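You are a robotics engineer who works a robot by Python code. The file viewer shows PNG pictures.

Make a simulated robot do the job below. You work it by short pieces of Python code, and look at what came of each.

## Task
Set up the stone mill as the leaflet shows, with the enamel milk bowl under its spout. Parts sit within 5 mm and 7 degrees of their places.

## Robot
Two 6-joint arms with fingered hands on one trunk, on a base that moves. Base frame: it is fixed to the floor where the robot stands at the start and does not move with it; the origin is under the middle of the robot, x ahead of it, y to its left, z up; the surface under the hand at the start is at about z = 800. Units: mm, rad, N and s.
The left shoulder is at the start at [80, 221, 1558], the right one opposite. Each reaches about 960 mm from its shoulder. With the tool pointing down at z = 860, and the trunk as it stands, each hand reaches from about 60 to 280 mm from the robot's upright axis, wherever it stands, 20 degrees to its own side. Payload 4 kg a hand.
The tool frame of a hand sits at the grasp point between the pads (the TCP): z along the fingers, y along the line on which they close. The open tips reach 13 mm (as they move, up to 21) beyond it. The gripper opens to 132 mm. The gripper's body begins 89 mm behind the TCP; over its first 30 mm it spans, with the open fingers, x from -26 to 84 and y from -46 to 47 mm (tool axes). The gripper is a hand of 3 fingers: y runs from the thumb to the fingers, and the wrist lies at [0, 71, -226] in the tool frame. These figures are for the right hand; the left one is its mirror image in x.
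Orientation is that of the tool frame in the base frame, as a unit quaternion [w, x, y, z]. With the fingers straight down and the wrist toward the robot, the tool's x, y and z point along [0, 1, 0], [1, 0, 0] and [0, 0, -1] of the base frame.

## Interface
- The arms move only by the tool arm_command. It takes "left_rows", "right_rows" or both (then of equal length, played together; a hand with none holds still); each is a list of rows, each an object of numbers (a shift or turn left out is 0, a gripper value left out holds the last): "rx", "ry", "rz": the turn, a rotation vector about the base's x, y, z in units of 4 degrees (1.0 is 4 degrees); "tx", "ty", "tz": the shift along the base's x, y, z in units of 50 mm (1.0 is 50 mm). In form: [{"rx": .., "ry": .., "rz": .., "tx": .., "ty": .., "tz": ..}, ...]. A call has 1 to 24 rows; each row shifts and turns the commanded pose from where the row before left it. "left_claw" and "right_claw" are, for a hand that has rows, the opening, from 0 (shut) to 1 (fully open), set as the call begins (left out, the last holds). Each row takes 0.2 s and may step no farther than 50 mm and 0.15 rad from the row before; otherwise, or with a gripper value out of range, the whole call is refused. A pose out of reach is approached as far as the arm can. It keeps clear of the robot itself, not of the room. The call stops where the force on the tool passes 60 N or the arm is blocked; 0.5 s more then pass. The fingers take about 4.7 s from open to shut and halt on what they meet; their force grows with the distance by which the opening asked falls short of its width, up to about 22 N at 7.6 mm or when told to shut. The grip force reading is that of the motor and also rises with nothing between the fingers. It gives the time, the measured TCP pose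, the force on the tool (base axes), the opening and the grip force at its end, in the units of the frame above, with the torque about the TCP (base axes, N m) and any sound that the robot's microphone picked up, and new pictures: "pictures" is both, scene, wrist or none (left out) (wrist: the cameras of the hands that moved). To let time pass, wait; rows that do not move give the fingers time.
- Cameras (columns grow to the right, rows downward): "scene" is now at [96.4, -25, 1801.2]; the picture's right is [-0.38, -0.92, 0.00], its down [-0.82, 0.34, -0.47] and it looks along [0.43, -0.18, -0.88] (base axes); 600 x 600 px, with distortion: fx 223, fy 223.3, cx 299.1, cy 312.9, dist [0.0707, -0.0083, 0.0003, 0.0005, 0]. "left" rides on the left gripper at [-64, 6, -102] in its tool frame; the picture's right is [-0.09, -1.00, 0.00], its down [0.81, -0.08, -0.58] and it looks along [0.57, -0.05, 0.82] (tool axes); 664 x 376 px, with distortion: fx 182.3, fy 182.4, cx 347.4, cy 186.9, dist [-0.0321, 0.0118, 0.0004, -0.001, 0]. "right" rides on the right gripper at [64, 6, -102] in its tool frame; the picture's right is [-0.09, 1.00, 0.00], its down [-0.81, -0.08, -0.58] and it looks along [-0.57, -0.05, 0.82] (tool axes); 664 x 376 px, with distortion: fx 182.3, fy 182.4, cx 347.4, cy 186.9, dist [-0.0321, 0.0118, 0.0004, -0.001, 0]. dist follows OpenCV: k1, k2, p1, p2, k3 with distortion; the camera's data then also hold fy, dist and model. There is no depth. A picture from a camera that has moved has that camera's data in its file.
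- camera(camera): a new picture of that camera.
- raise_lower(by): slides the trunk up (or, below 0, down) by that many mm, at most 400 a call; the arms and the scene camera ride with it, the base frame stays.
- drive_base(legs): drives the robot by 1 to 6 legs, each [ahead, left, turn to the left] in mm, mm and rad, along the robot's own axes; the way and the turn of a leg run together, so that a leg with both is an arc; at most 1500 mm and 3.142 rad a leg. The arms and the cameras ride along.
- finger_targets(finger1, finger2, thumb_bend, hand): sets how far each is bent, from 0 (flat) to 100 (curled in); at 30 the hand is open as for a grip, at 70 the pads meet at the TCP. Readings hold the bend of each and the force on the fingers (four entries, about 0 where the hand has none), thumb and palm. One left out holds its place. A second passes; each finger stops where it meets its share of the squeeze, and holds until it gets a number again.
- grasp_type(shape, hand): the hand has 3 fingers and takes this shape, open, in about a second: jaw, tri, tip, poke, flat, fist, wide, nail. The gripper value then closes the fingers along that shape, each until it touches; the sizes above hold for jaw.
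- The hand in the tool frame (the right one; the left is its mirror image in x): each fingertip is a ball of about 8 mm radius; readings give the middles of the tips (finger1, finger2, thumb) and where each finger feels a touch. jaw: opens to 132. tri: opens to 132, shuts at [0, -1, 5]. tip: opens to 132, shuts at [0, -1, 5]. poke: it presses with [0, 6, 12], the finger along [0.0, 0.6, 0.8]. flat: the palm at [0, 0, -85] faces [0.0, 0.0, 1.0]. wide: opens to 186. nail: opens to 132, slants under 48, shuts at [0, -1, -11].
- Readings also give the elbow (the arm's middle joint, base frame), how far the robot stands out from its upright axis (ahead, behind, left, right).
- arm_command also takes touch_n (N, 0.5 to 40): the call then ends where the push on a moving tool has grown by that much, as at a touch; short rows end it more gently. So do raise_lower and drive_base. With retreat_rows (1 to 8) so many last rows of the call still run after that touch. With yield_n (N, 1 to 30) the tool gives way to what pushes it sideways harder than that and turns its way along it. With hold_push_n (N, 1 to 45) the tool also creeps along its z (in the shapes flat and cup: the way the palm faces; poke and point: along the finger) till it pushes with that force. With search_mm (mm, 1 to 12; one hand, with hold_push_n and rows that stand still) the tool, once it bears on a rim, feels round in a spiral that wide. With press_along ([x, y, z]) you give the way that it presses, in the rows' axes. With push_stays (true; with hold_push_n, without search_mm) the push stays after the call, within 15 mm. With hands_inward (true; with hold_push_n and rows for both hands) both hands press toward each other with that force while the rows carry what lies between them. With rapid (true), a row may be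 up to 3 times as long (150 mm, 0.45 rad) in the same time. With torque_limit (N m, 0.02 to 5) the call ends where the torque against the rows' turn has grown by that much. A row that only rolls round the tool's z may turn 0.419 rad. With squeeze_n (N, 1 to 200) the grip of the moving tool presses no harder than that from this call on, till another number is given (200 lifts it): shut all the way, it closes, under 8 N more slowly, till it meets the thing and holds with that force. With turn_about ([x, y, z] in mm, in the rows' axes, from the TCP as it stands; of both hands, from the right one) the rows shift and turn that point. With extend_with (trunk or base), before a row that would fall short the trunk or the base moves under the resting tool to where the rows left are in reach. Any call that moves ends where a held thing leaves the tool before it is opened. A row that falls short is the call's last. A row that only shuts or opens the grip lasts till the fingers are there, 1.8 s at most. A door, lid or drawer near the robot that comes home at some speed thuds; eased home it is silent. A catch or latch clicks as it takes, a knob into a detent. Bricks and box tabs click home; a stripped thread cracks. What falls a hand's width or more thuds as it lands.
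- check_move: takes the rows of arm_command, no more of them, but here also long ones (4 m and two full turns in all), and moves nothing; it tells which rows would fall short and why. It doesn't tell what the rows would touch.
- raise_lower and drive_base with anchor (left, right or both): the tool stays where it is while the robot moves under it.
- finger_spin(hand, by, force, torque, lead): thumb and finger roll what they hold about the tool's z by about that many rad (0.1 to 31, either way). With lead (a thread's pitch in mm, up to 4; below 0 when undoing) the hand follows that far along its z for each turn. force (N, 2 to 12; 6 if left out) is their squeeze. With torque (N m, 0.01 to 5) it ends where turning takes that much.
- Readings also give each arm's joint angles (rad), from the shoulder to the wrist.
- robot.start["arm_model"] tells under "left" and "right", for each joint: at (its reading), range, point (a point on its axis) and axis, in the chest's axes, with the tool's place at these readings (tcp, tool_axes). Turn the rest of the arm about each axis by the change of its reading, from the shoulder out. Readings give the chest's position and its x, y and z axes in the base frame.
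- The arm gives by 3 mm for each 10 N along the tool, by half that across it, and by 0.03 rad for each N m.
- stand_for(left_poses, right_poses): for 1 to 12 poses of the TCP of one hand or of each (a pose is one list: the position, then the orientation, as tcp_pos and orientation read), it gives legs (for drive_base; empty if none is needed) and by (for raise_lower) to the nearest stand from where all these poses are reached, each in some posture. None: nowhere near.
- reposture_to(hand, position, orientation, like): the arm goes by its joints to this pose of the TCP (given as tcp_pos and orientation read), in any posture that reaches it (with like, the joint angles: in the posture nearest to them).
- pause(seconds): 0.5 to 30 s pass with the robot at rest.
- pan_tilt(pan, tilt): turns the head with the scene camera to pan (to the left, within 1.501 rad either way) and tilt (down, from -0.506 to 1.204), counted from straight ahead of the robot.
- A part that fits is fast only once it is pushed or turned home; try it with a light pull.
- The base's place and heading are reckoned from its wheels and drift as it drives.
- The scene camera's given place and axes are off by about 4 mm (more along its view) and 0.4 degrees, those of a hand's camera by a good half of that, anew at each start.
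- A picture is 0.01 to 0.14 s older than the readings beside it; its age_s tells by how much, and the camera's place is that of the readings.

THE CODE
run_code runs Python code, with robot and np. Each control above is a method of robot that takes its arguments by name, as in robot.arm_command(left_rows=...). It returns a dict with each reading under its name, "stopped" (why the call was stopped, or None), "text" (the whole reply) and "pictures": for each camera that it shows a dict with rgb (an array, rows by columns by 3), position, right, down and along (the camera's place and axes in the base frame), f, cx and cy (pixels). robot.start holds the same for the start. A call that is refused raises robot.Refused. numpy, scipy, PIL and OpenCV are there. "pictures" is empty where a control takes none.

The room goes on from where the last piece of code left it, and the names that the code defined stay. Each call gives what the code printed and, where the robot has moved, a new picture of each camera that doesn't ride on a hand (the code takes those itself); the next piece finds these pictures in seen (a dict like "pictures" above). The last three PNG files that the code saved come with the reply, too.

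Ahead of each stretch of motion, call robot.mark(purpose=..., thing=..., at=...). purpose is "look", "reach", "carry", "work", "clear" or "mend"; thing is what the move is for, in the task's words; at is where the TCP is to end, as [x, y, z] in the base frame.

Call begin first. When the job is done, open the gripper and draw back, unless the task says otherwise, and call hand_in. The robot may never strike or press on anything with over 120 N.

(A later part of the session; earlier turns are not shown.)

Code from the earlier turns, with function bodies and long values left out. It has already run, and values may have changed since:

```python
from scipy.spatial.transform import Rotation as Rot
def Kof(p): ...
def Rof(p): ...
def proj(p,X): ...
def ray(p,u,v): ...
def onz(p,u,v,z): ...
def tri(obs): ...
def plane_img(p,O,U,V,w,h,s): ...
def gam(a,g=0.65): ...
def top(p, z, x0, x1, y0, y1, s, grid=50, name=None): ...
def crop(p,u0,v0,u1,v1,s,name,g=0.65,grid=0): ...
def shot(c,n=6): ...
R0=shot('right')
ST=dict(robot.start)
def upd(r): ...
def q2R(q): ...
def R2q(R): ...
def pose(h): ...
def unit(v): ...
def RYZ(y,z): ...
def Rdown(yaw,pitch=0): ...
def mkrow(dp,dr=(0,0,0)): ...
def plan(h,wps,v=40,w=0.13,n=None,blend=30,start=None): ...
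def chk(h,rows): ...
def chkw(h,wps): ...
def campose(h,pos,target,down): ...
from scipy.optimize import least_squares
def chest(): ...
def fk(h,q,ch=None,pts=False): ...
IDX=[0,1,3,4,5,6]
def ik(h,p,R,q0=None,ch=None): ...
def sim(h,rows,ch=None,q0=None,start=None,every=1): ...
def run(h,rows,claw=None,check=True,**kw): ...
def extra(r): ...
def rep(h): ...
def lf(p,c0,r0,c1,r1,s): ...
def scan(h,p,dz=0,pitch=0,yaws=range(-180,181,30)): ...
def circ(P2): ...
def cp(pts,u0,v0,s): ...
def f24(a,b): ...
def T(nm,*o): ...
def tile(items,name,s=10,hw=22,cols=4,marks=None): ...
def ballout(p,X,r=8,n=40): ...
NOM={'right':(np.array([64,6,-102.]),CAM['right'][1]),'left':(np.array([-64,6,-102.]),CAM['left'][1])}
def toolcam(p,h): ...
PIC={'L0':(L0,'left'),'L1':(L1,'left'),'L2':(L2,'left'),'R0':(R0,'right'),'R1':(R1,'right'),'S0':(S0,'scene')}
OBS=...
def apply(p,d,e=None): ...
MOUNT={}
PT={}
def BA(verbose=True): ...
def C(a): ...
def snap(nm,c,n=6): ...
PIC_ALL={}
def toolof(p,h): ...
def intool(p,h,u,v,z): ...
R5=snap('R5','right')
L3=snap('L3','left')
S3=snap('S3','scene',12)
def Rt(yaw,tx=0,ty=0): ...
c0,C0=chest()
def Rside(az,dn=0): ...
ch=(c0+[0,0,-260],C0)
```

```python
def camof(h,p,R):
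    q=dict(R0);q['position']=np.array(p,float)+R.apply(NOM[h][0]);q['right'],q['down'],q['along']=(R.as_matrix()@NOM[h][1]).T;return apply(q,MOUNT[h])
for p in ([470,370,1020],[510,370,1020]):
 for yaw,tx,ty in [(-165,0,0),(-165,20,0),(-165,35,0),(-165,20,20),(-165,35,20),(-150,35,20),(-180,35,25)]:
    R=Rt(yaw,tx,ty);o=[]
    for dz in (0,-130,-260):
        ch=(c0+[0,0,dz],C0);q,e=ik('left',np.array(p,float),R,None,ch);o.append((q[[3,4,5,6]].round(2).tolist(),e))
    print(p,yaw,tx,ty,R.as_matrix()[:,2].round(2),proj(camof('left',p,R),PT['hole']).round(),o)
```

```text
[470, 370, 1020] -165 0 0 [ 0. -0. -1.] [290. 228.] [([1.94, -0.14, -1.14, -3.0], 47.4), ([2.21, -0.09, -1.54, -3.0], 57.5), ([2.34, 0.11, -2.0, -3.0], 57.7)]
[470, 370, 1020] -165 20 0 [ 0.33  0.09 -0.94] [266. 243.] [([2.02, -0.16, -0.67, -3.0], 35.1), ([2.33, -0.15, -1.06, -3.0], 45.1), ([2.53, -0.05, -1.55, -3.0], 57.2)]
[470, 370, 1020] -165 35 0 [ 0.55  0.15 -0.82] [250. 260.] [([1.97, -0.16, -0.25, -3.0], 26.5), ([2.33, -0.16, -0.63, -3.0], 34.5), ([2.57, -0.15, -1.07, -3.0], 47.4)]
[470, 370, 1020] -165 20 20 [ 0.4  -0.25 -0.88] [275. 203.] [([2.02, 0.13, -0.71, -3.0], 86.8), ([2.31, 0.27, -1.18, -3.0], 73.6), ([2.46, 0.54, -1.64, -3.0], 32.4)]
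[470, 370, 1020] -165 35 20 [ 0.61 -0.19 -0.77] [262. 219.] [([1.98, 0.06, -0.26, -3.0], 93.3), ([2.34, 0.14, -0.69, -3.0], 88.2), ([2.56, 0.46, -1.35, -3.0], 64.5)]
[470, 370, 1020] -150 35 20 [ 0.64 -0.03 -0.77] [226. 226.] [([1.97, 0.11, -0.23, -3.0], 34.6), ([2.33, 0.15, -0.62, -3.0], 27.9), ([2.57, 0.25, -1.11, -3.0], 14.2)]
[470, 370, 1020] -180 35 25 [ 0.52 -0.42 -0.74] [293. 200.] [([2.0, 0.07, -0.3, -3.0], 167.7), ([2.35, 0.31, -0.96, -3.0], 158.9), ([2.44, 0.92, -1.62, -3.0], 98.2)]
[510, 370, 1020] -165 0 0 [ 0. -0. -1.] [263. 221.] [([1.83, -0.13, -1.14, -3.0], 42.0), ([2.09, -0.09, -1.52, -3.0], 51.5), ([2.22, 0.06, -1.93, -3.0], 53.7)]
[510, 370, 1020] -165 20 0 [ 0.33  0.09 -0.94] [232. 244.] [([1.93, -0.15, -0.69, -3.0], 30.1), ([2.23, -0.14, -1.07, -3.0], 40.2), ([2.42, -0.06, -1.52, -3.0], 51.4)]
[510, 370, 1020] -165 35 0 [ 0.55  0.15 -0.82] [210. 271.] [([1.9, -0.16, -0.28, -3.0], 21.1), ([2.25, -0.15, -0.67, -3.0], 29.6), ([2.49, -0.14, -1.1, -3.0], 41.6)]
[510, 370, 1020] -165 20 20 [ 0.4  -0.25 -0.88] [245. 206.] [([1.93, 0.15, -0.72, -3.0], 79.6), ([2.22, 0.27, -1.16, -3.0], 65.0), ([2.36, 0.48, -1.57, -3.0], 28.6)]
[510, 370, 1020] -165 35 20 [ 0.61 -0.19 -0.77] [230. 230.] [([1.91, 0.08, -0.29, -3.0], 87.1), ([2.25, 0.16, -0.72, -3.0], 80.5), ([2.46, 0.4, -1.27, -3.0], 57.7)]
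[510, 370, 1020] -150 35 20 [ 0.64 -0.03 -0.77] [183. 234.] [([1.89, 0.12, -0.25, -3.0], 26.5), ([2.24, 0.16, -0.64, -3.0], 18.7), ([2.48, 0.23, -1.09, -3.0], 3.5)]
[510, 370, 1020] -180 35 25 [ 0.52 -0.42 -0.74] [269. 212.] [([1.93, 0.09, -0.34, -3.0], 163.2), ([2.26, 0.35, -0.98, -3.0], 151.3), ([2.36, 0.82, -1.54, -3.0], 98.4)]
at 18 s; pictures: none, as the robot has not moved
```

```python
ch=(c0+[0,0,-260],C0);pL,RL=pose('left')
def cost(x):
    q=np.zeros(7);q[IDX]=x;p,M=fk('left',q,ch);R=Rot.from_matrix(M);cam=camof('left',p,R)
    c=(PT['hole']-cam['position'])@Rof(cam).T
    tips=p+R.apply([[12,74,5],[-12,74,5],[0,-75,4]])
    d=np.linalg.norm(tips[:,:2]-PT['hole'][:2],axis=1)
    return np.r_[(R*RL.inv()).as_rotvec()*10,(p-pL)*.03,np.maximum(0,135-d),np.maximum(0,965-tips[:,2]),max(0,np.linalg.norm(c)-310),
      100*max(0,abs(np.arctan2(c[0],c[2]))-.35),100*max(0,abs(np.arctan2(c[1],c[2])+.3)-.22)]
s=least_squares(cost,[.6,.1,2.1,.1,-1.6,-2.5],bounds=([-1,-.5,.3,-2,-1.9,-2.8],[1.5,2,2.4,2,0,2.8]))
q=np.zeros(7);q[IDX]=s.x;pP,M=fk('left',q,ch);RP=Rot.from_matrix(M);print(q,pP,M,np.degrees((RP*RL.inv()).magnitude()),camof('left',pP,RP)['position'],proj(camof('left',pP,RP),PT['hole']),pP+RP.apply([[12,74,5],[0,-75,4]]),fk('left',q,ch,True)[3])
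for dz in (0,-130,-260): print(ik('left',pP,RP,None,(c0+[0,0,dz],C0)))
pH=np.array([760,-80,1140.]);RH=Rt(-152,0,-6)
qH,e=ik('right',pH,RH,[-.2,.6,0,.7,0,-.8,2.7]);print(qH,e)
qa=np.array(ST['right_joint angles'])
for t in np.linspace(0,1,11):
    p,M=fk('right',qa+(qH-qa)*t);print(p.round(),M[:,2].round(2),(p+M@[84,6,-110]).round())
```

```text
[ 0.96   0.049  0.     2.4    0.602 -1.9   -2.115] [ 401.681  384.322 1004.227] [[ 0.744 -0.394  0.539]
 [ 0.048 -0.774 -0.631]
 [ 0.666  0.496 -0.557]] 42.339480302584434 [ 299.789  441.382 1023.694] [281.141  83.276] [[ 384.183  324.461 1046.126]
 [ 433.359  439.853  964.809]] [110.599 268.899 926.092]
(array([ 0.961, -0.206,  0.   ,  1.833,  0.61 , -1.213, -2.576]), 0.0)
(array([ 0.96 , -0.157,  0.   ,  2.172,  0.566, -1.536, -2.357]), 0.0)
(array([ 0.96 ,  0.049,  0.   ,  2.4  ,  0.602, -1.9  , -2.115]), 0.0)
[-0.134  0.796  0.     1.     0.332 -1.171  2.795] 0.0
[447. 200. 987.] [ 0.01  0.   -1.  ] [ 418.  120. 1097.]
[ 497.  235. 1004.] [ 0.1   0.34 -0.93] [ 429.  141. 1081.]
[ 564.  248. 1037.] [ 0.31  0.55 -0.77] [ 456.  173. 1082.]
[ 638.  231. 1075.] [ 0.57  0.57 -0.58] [ 506.  201. 1103.]
[ 705.  183. 1107.] [ 0.8   0.4  -0.44] [ 573.  208. 1139.]
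[ 755.  115. 1128.] [ 0.91  0.11 -0.4 ] [ 649.  186. 1180.]
[ 782.   41. 1134.] [ 0.86 -0.19 -0.47] [ 720.  132. 1218.]
[ 785.  -22. 1129.] [ 0.67 -0.39 -0.63] [ 774.   56. 1243.]
[ 775.  -64. 1121.] [ 0.39 -0.41 -0.82] [ 805.  -30. 1252.]
[ 763.  -81. 1122.] [ 0.13 -0.23 -0.96] [ 811. -108. 1249.]
[ 760.  -80. 1140.] [-0.05  0.09 -0.99] [ 799. -167. 1241.]
at 18 s; pictures: none, as the robot has not moved
```

```python
robot.mark(purpose='mend',thing='fallen pivot pin',at=[760,-80,885])
rowsL=plan('left',[(pP,RP)]);chk('left',rowsL)
p,R=pose('right');rowsR=plan('right',[(p+[25,-15,35],None)],n=len(rowsL))
r=upd(robot.arm_command(left_rows=rowsL,right_rows=rowsR,right_claw=0.36,squeeze_n=10));extra(r)
r=upd(robot.reposture_to(hand='right',position=(pH+[0,0,5]).tolist(),orientation=R2q(RH),like=qH.tolist()));extra(r);rep('right')
assert np.linalg.norm(pose('right')[0]-pH)<12
r=upd(robot.raise_lower(by=-260,anchor='left'));extra(r);rep('right');rep('left')
R6=snap('R6','right');crop(R6,0,0,664,376,2.4,'a.png',grid=20)
L4=snap('L4','left');crop(L4,0,0,664,376,2.4,'b.png',grid=20)
top(R6,811,700,860,-130,20,7,20,'c.png')
```

```text
every row is in reach
left fingertips at the last pose, as now bent (base frame): [[366.0, 324.0, 1030.0], [384.0, 325.0, 1046.0], [432.0, 441.0, 965.0]]
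t 25.3 stop: None right [ 761.6  -78.9 1144.3] y [-0.883 -0.47   0.001] z [-0.051  0.094 -0.994] 
  F [0.2, 0.7, -0.5] T [0.01, -0.02, 0.05] w 46.7 gf 0.0 ff [0.1, 0.0, 0.0, 0.0, 0.0, 0.0] 
  q [-0.138, 0.784, 0.0, 1.045, 0.323, -1.201, 2.812] tips [[11.9, 31.4, 5.2], [-12.7, 31.8, 5.7], [0.0, -33.6, 4.2]] chest [5.1, 1.5, 1559.1]
t 29.7 stop: None right [761.  -79.9 884.2] y [-0.883 -0.468  0.   ] z [-0.049  0.093 -0.994] 
  F [-0.1, 0.9, 0.3] T [0.01, -0.01, 0.02] w 46.7 gf 0.0 ff [0.0, 0.1, 0.1, 0.0, 0.0, 0.0] 
  q [-0.136, 0.784, 0.0, 1.047, 0.323, -1.201, 2.812] tips [[11.9, 31.4, 5.2], [-12.7, 31.8, 5.7], [0.0, -33.6, 4.2]] chest [4.9, 1.2, 1298.9]
t 29.7 stop: None left [ 401.2  384.1 1003.9] y [-0.389 -0.778  0.494] z [ 0.541 -0.627 -0.561] 
  F [-0.1, 0.4, 0.1] T [0.02, 0.01, 0.03] w 132.0 gf 0.1 ff [0.0, 0.1, 0.0, 0.0, 0.0, 0.1] 
  q [0.977, 0.049, 0.0, 2.41, 0.613, -1.909, -2.121] tips [[-11.1, 74.6, 5.0], [12.8, 74.2, 4.9], [0.1, -75.3, 4.5]] chest [4.9, 1.2, 1298.9]
at 30 s; pictures: scene, a.png, b.png, c.png
```

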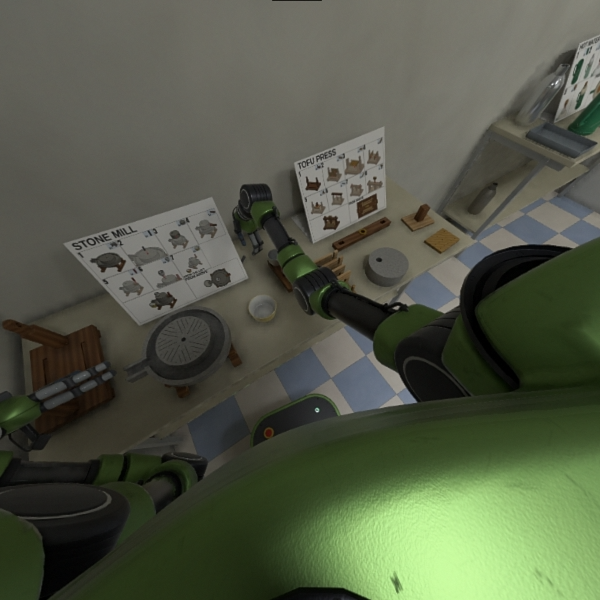

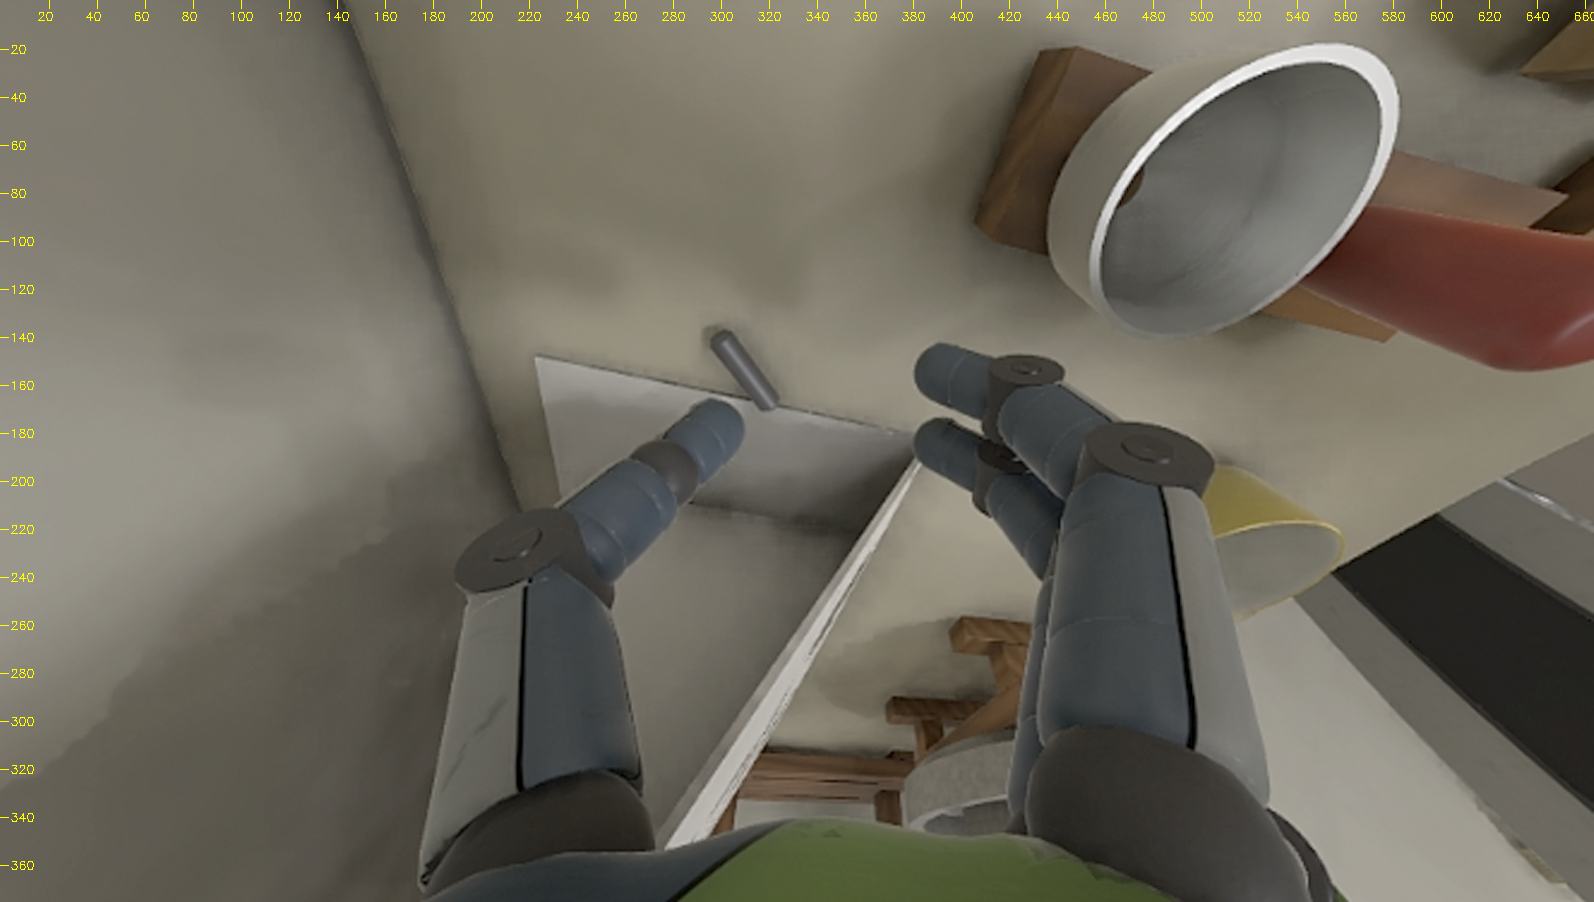

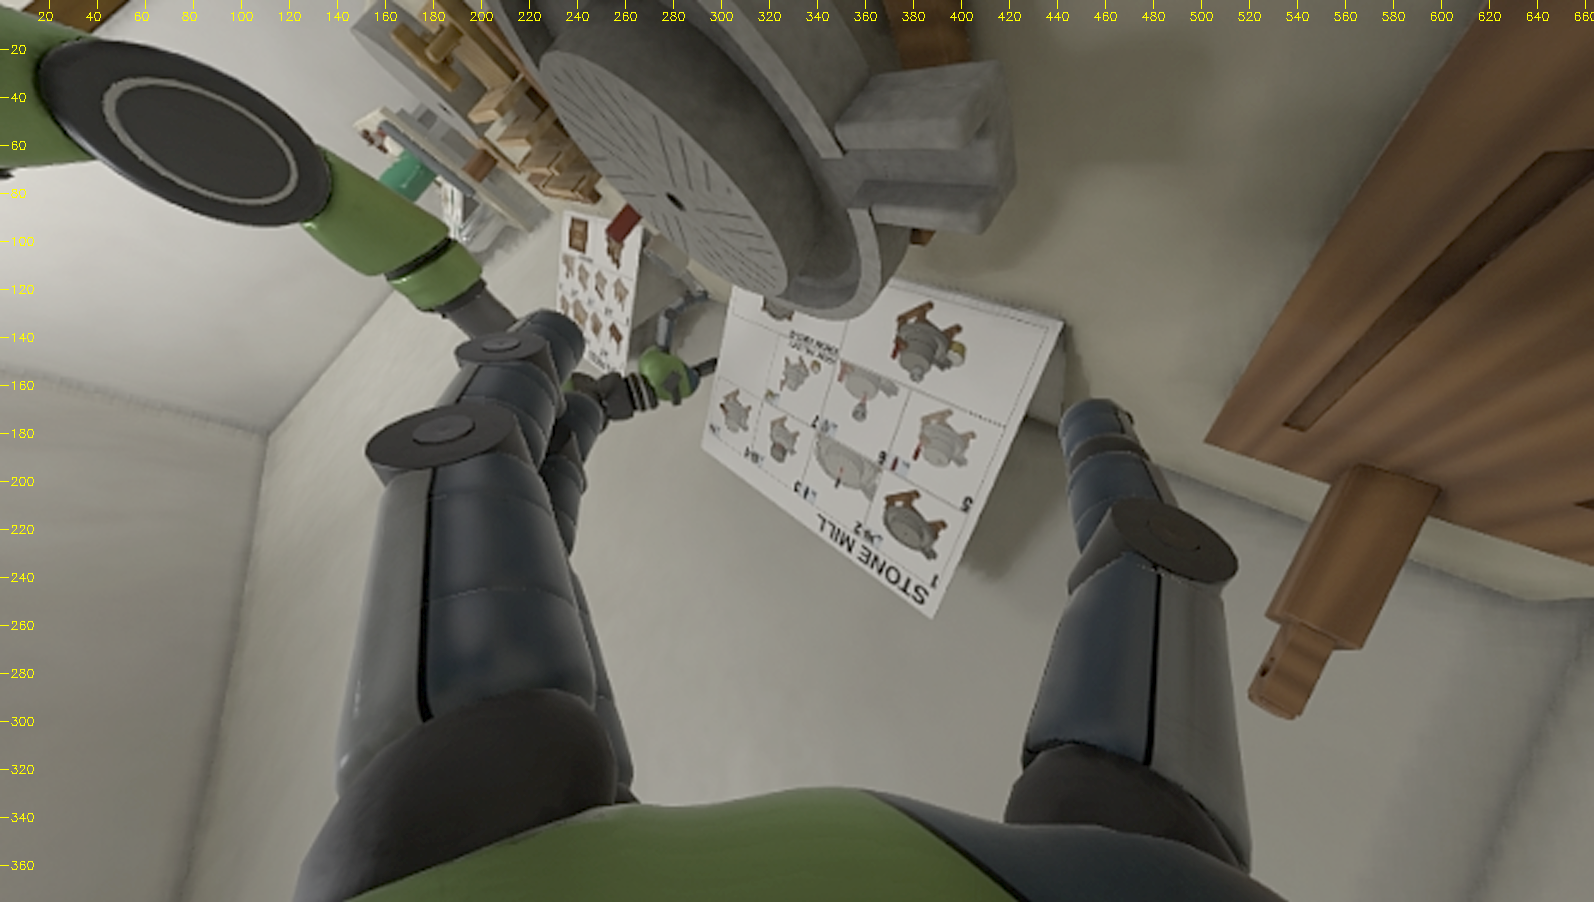

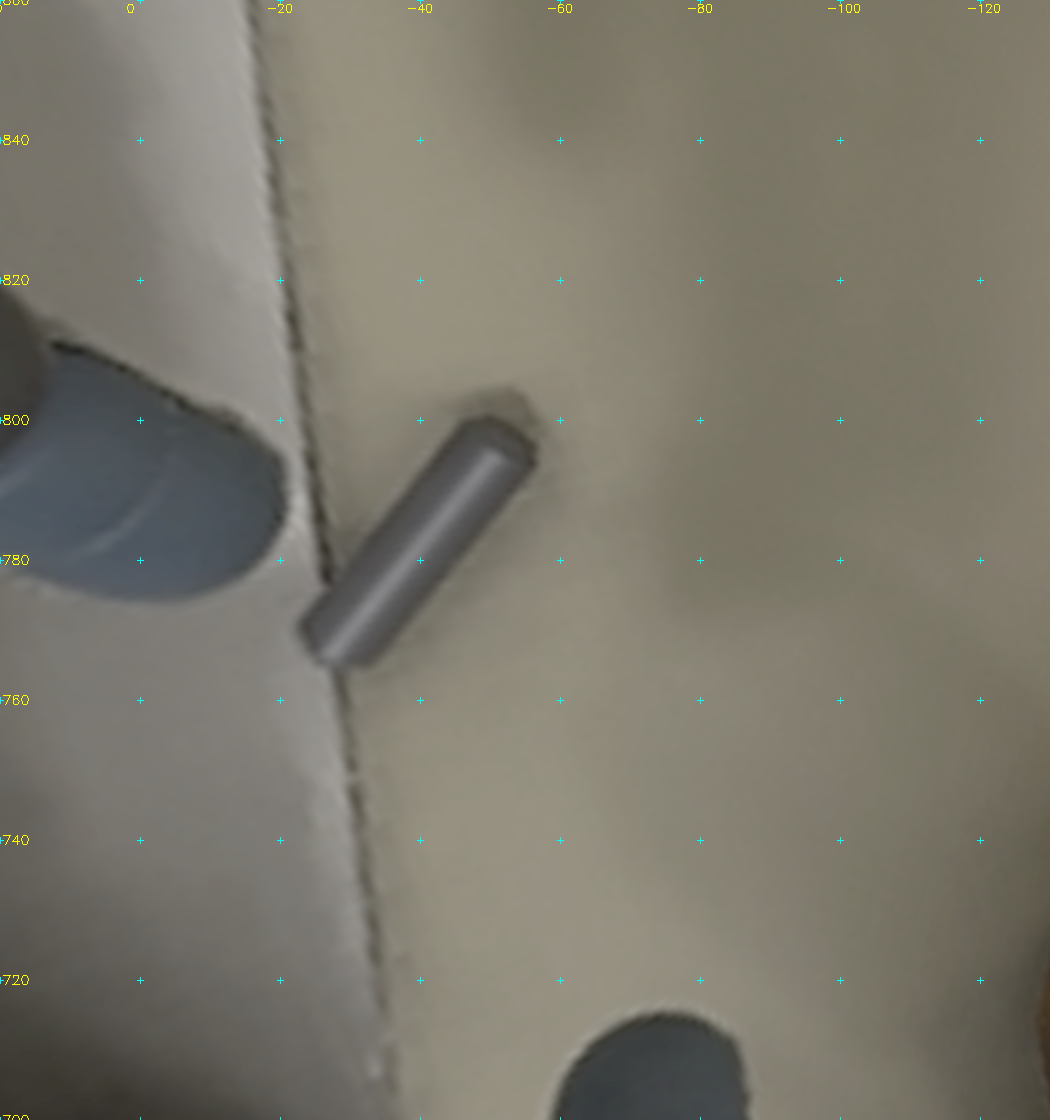

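```python
S4=snap('S4','scene')
print('sheet top',tri([(C('S0'),233.6,253.3),(L4,*f24(702,446)),(S4,214.5,197)]))
pc=(onz(R6,*proj(R6,[766,-26,811]),811)+np.array([798.5,-53.5,811]))/2
Rg=Rt(-130,0,-9);yv=Rdown(-130).apply([0,1,0]);xv=Rdown(-130).apply([1,0,0])
tg=np.r_[(pc+14*yv+0.8*xv)[:2],824]
print(tg,Rg.as_matrix()[:,2],tg+Rg.apply([0,0,-138]))
robot.mark(purpose='mend',thing='fallen pivot pin',at=tg.tolist())
rows=plan('right',[(tg+[-2,-4,22],Rg),(tg,None)],v=10,blend=8);sim('right',rows,every=4)
run('right',rows,touch_n=3)
R7=snap('R7','right');crop(R7,250,90,450,260,7,'a.png',grid=10);crop(R7,0,0,664,376,2.4,'b.png',grid=20)
top(R7,811,720,840,-110,10,8,20,'c.png')
```

```text
sheet top (array([ 831.036,  -18.3  , 1061.874]), [array([ 0.7, -0.2]), array([-0.3, -1.1]), array([-2.2, -0.8])])
[773.861 -50.997 824.   ] [-0.12   0.101 -0.988] [790.398 -64.873 960.301]
0 [762. -78. 881.] [-0.13  0.81  0.    0.98  0.36 -1.18  2.76] 0.0
4 [770. -59. 852.] [-0.13  0.97  0.    0.58  0.58 -1.12  2.37] 0.0
7 [774. -52. 827.] [-0.13  1.12  0.    0.21  0.69 -0.96  2.17] 4.0
8 [774. -51. 824.] [-0.14  1.11  0.    0.21  0.69 -0.96  2.16] 5.2
  >> right hand out of reach, approached as far as the arm can: row 9 (row 9: the arm is stretched; short by 5.0 mm and 0.0 rad)
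t 33.0 stop: None right [772.8 -52.4 828. ] y [-0.645 -0.764 -0.001] z [-0.118  0.101 -0.988] 
  F [-0.2, -0.6, -0.1] T [0.01, -0.01, 0.01] w 46.7 gf 0.1 ff [0.0, 0.0, 0.0, 0.0, 0.0, 0.0] 
  q [-0.136, 1.166, 0.0, 0.117, 0.703, -0.932, 2.133] tips [[11.9, 31.4, 5.2], [-12.7, 31.8, 5.7], [0.0, -33.6, 4.2]] chest [5.0, 1.2, 1299.2]
at 33 s; pictures: scene, a.png, b.png, c.png
```

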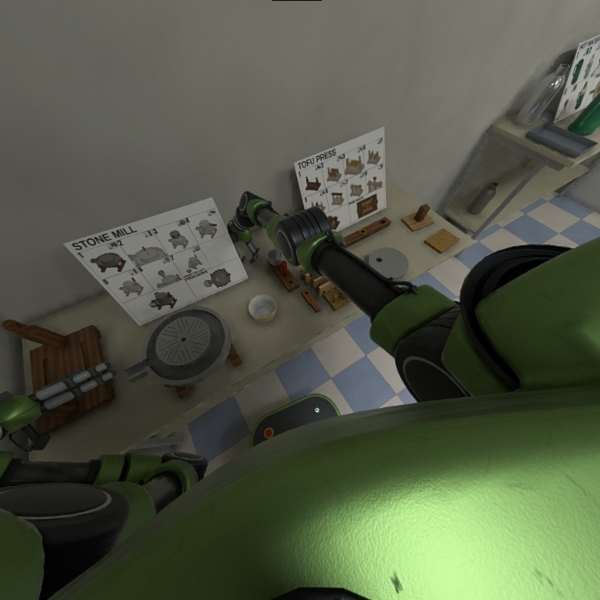

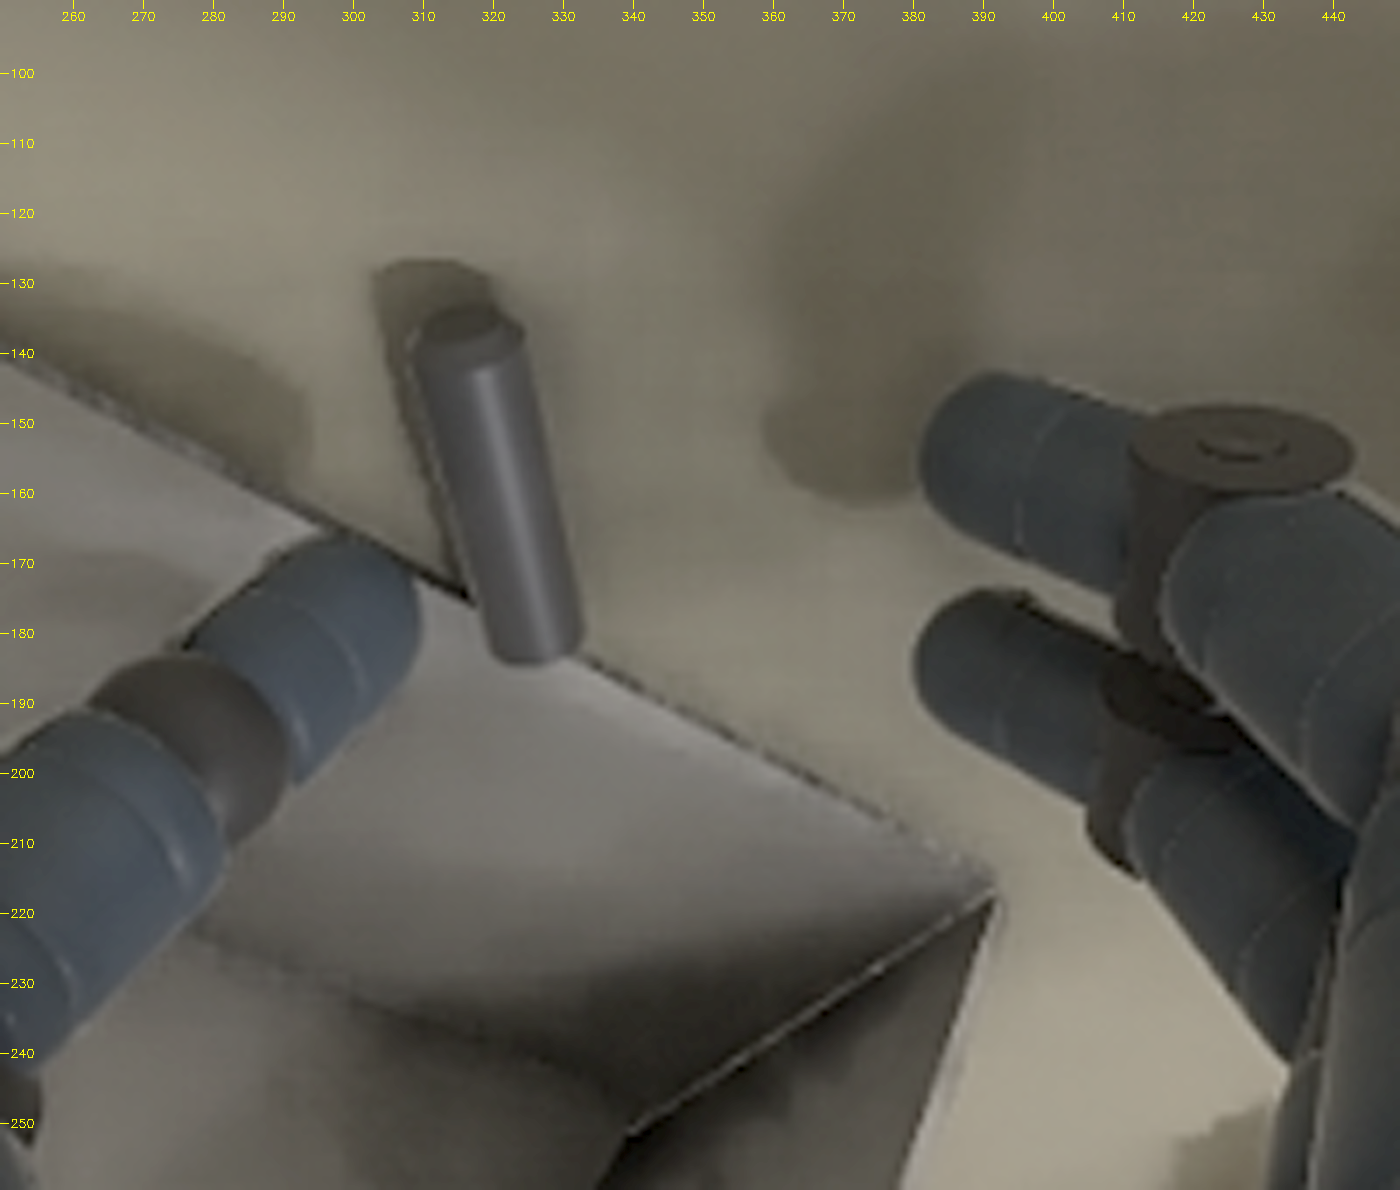

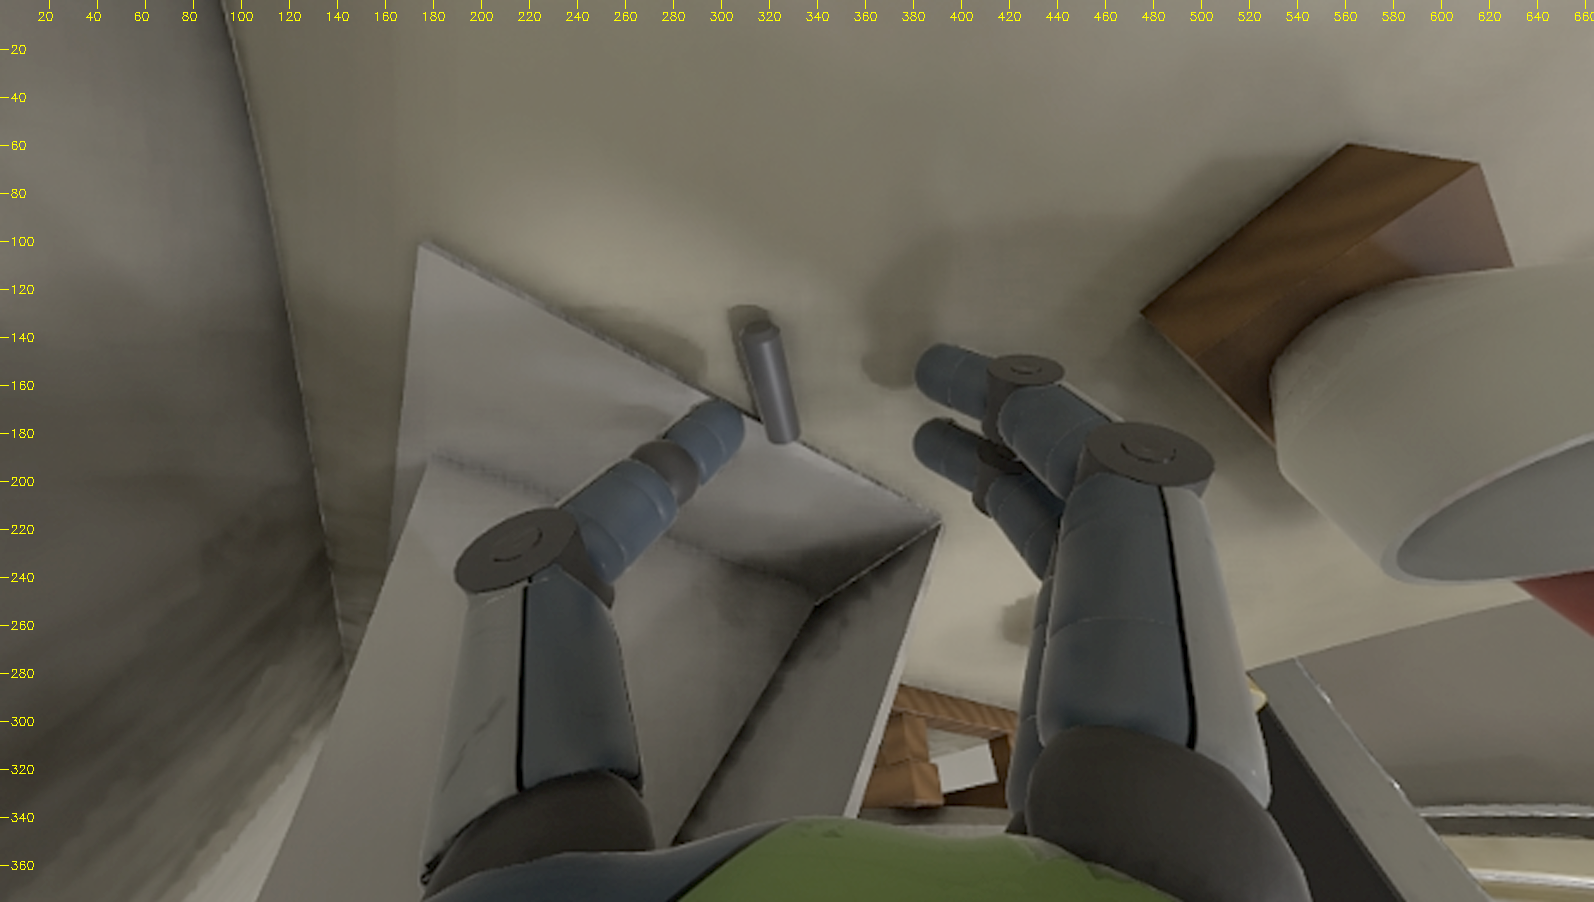

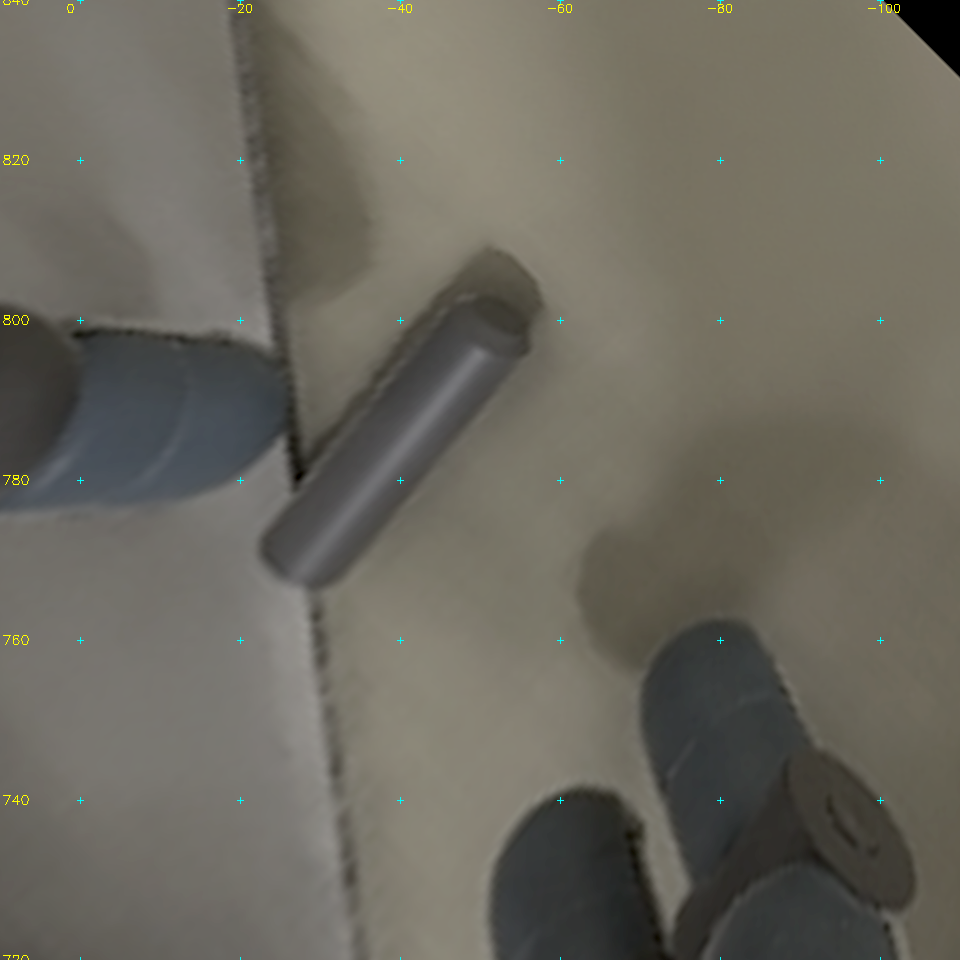

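```python
for k in ('R5','R6','R7','L4','S4'): PIC[k]=PIC_ALL[k]
OBS['strip']=[('R6',*f24(535,357)),('R7',*f24(419,244)),('R1',*f24(808,669))]
OBS['rk3']=[('R6',*f24(974,222)),('R7',*f24(1140,313))]
OBS['rk4']=[('R6',*f24(1040,50)),('R7',*f24(1348,143))]
OBS['rk5']=[('R6',*f24(1076,46)),('R7',*f24(1479,163))]
OBS['BR']+=[('R7',392.3,217.3)]
OBS['hole']+=[('R5',*f24(855,353.5)),('L4',*f24(676,201))]
OBS['BL']+=[('L4',*f24(1064,321))]
OBS['mid']=[('R5',*f24(526,351)),('L0',*f24(714,167)),('L1',*f24(1061,425)),('L2',*f24(799,409))]
BA()
E0=np.array([683,-34,805.]);E1=np.array([831,-16,1062.]);ev=unit(E1-E0)
def clear(p,R):
    o=[]
    for t in np.arange(60,296,20):
        x=R.inv().apply(E0+ev*t-p);o.append(x.round().astype(int).tolist())
    print(o)
clear(*pose('right'))
pc=np.array([784.4,-39.2,811]);clear(pc+7*xv+[0,0,7],Rdown(-130));clear(pc+7*xv+25*yv+[0,0,7],Rt(-130,0,-3))
```

```text
left [-0.1  3.   2.6] [-0.23  0.07 -0.17]
right [1.2 0.5 0.2] [ 0.25  0.22 -0.12]
scene [-2.3  1.4 -3.2] [-0.3  -0.49  0.22]
L0 [0.8 1.2 0. ]; L1 [ 1.1  0.4 -0.4]; L2 [-0.3 -0.3 -0.8]; R0 [ 0.1 -0.2  0.1]; R1 [-0.4  0.4  0.2]; S0 [-0.1  0.2  0. ]; R5 [-0.2 -0.2  0.4]; R6 [-0.  -0.3 -0.3]; R7 [-0.8 -0.8  0.6]; L4 [-0.  -0.1  0.1]; S4 [-0. -0.  0.]; 
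pin [ 587.5 -183.9  845.5] [('R0', [0.2, 0.2]), ('R1', [0.3, -0.0])]
armhole [ 516.8 -218.4  819.8] [('R0', [0.2, -0.3]), ('R1', [0.0, -0.2]), ('S0', [0.1, 0.1]), ('L2', [-0.3, 0.2])]
rack1 [ 558.2 -164.8  826.4] [('R0', [-0.1, -0.1]), ('R1', [-0.1, 0.0])]
rack2 [ 568.4 -212.9  828.7] [('R0', [-0.2, -0.2]), ('R1', [-0.3, 0.0])]
grip [ 631.3 -174.1  895.4] [('R0', [0.1, 0.3]), ('R1', [0.4, 0.1]), ('L2', [0.4, 0.1])]
bd3 [ 600.3 -239.9  875.7] [('R0', [-0.0, -0.0]), ('R1', [-0.0, 0.0])]
bd2 [ 563.2 -230.8  875.6] [('R0', [-0.2, -0.2]), ('R1', [-0.2, 0.0])]
beam [ 666.5 -428.   804.3] [('R0', [0.1, 0.4]), ('R1', [0.1, -0.1])]
beam2 [ 705.5 -423.   803.5] [('R0', [-0.1, -0.2]), ('R1', [-0.1, 0.0])]
leafc [ 940.4 -321.6  804.3] [('R0', [0.0, 0.1]), ('R1', [0.1, -0.0])]
hole [441.8 202.8 934.7] [('L0', [-0.0, -0.1]), ('L2', [-0.2, 0.3]), ('S0', [-0.1, 0.1]), ('R5', [0.2, 0.0]), ('L4', [-0.0, -0.1])]
BL [629.4 382.5 805.7] [('L0', [-0.1, -0.0]), ('L2', [0.2, -0.2]), ('L4', [-0.1, 0.2])]
BR [683.8 -33.  804.6] [('L1', [-0.2, 0.3]), ('L2', [0.2, -0.3]), ('R1', [0.3, 0.3]), ('S0', [-0.1, -0.3]), ('R7', [0.5, -0.1])]
ring [ 709.3 -571.2  827.1] [('S0', [0.0, 0.2]), ('R0', [0.1, 0.0])]
foot1 [561.2 119.2 813.3] [('L0', [0.0, -0.0]), ('L1', [-0.0, 0.0])]
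foot2 [557.8 147.1 819.9] [('L0', [0.0, -0.0]), ('L1', [-0.0, 0.0])]
strip [873.9  -5.8 800.6] [('R6', [0.0, -0.1]), ('R7', [-0.1, 0.2]), ('R1', [-0.2, -0.3])]
rk3 [ 720.5 -130.2  801.1] [('R6', [0.0, 0.1]), ('R7', [0.0, -0.1])]
rk4 [ 729.5 -179.4  800.8] [('R6', [0.0, 0.0]), ('R7', [0.0, -0.0])]
rk5 [ 729.7 -179.2  826.7] [('R6', [-0.0, -0.1]), ('R7', [-0.0, 0.0])]
mid [659.5 174.8 814.5] [('R5', [-0.2, -0.0]), ('L0', [-0.2, 0.4]), ('L1', [0.1, -0.2]), ('L2', [0.2, -1.1])]
[[-64, 22, -19], [-60, 14, -37], [-56, 7, -56], [-52, 0, -74], [-48, -8, -92], [-43, -15, -110], [-39, -22, -128], [-35, -30, -146], [-31, -37, -164], [-27, -44, -183], [-23, -52, -201], [-19, -59, -219]]
[[-67, 39, -39], [-61, 32, -56], [-54, 25, -73], [-47, 17, -91], [-40, 10, -108], [-33, 3, -125], [-26, -5, -143], [-19, -12, -160], [-13, -19, -177], [-6, -27, -195], [1, -34, -212], [8, -41, -229]]
[[-69, 14, -35], [-63, 7, -53], [-58, 0, -71], [-52, -8, -88], [-46, -15, -106], [-40, -22, -123], [-34, -30, -141], [-28, -37, -159], [-22, -44, -176], [-16, -52, -194], [-10, -59, -212], [-4, -66, -229]]
at 33 s; pictures: none, as the robot has not moved
```

```python
robot.mark(purpose='mend',thing='fallen pivot pin',at=[763,-61,818])
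r=upd(robot.raise_lower(by=-30,anchor='right'));extra(r);rep('right')
Q=C('R7');a=onz(Q,*proj(R7,[768.5,-25.5,811]),807);b=onz(Q,*proj(R7,[800.3,-53,811]),807);pc=(a+b)/2;print(a,b,np.linalg.norm(a-b),pc)
p1=np.r_[(pc+17*yv+0.8*xv)[:2],818.5];p2=np.r_[(pc+30*yv+0.5*xv)[:2],817.5]
rows=plan('right',[(p1,Rt(-130,0,-7)),(p2,Rt(-130,0,-4))],v=2.5,blend=1)
run('right',rows[:5],touch_n=3)
if not ST['stopped']: run('right',rows[5:]+[mkrow([0,0,0])]*2,claw=0.19)
R8=snap('R8','right');crop(R8,250,90,450,260,7,'a.png',grid=10);crop(R8,0,0,664,376,2.4,'b.png',grid=20)
top(R8,807,720,840,-110,10,8,20,'c.png')
```

```text
>> right hand out of reach, approached as far as the arm can: row 1
t 33.9 stop: None right [772.9 -50.8 828. ] y [-0.644 -0.765  0.005] z [-0.123  0.098 -0.987] 
  F [0.5, 0.3, -0.5] T [0.01, 0.03, -0.03] w 46.7 gf 0.2 ff [0.0, 0.0, 0.0, 0.1, 0.1, 0.0] 
  q [-0.136, 1.227, 0.0, 0.023, 0.719, -0.906, 2.107] tips [[11.9, 31.4, 5.2], [-12.7, 31.8, 5.7], [0.0, -33.6, 4.2]] chest [3.0, 1.5, 1287.3]
[765.042 -22.984 807.   ] [798.263 -51.634 807.   ] 43.86887552289552 [781.653 -37.309 807.   ]
Traceback (most recent call last):
  File "code29", line 7, in <module>
    run('right',rows[:5],touch_n=3)
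    ~~~^^^^^^^^^^^^^^^^^^^^^^^^^^^^
  File "code8", line 8, in run
    if not t.startswith('every row'): raise RuntimeError(t)
                                      ^^^^^^^^^^^^^^^^^^^^^
RuntimeError: right hand would fall short: row 5 (row 5: joint 3 at its end (1 is at the shoulder); short by 3.0 mm and 0.017 rad; another posture of the arm reaches the last pose; with extend_with the robot looks for a place from which the rows are in reach)
right fingertips at the last pose, as now bent (base frame): [[758.0, -84.0, 812.0], [739.0, -69.0, 814.0], [790.0, -27.0, 815.0]]
at 34 s; pictures: scene
```

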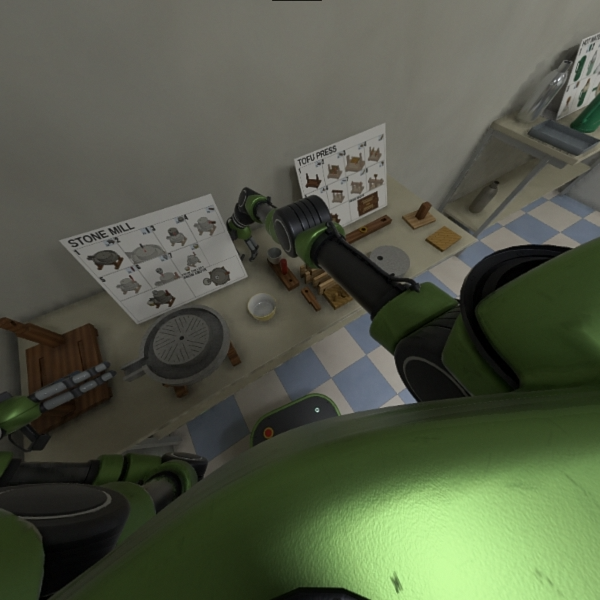

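```python
pq=np.r_[p1[:2],830];Rq=Rt(-130,0,-7.5)
q,e=ik('right',pq,Rq,[-.14,1.0,0,.5,.65,-1.05,2.2]);print(q,e)
qa=np.array(ST['right_joint angles'])
for t in np.linspace(0,1,5): print(fk('right',qa+(q-qa)*t)[0])
r=upd(robot.reposture_to(hand='right',position=pq.tolist(),orientation=R2q(Rq),like=q.tolist()));extra(r);rep('right')
R8=snap('R8','right');crop(R8,250,90,450,260,7,'a.png',grid=10)
top(R8,807,720,840,-110,10,8,20,'c.png');print(toolof(PIC_ALL['R8'][0],'right')[0],p1)
```

```text
[-0.141  1.037  0.     0.421  0.619 -1.054  2.257] 0.0
[768.916 -51.175 830.428]
[771.915 -50.168 829.623]
[773.303 -49.79  829.277]
[773.103 -50.024 829.4  ]
[771.338 -50.846 830.   ]
t 36.2 stop: None right [771.8 -51.6 830.5] y [-0.641 -0.768 -0.   ] z [-0.103  0.086 -0.991] 
  F [-0.6, -0.2, 0.5] T [-0.01, 0.04, 0.0] w 46.7 gf 0.1 ff [0.1, 0.0, 0.0, 0.0, 0.1, 0.1] 
  q [-0.141, 0.99, 0.0, 0.529, 0.604, -1.103, 2.293] tips [[11.9, 31.4, 5.2], [-12.7, 31.8, 5.7], [0.0, -33.6, 4.2]] chest [3.6, 0.7, 1286.3]
[771.385 -50.829 829.672] [771.338 -50.846 818.5  ]
at 36 s; pictures: scene, a.png, c.png
```

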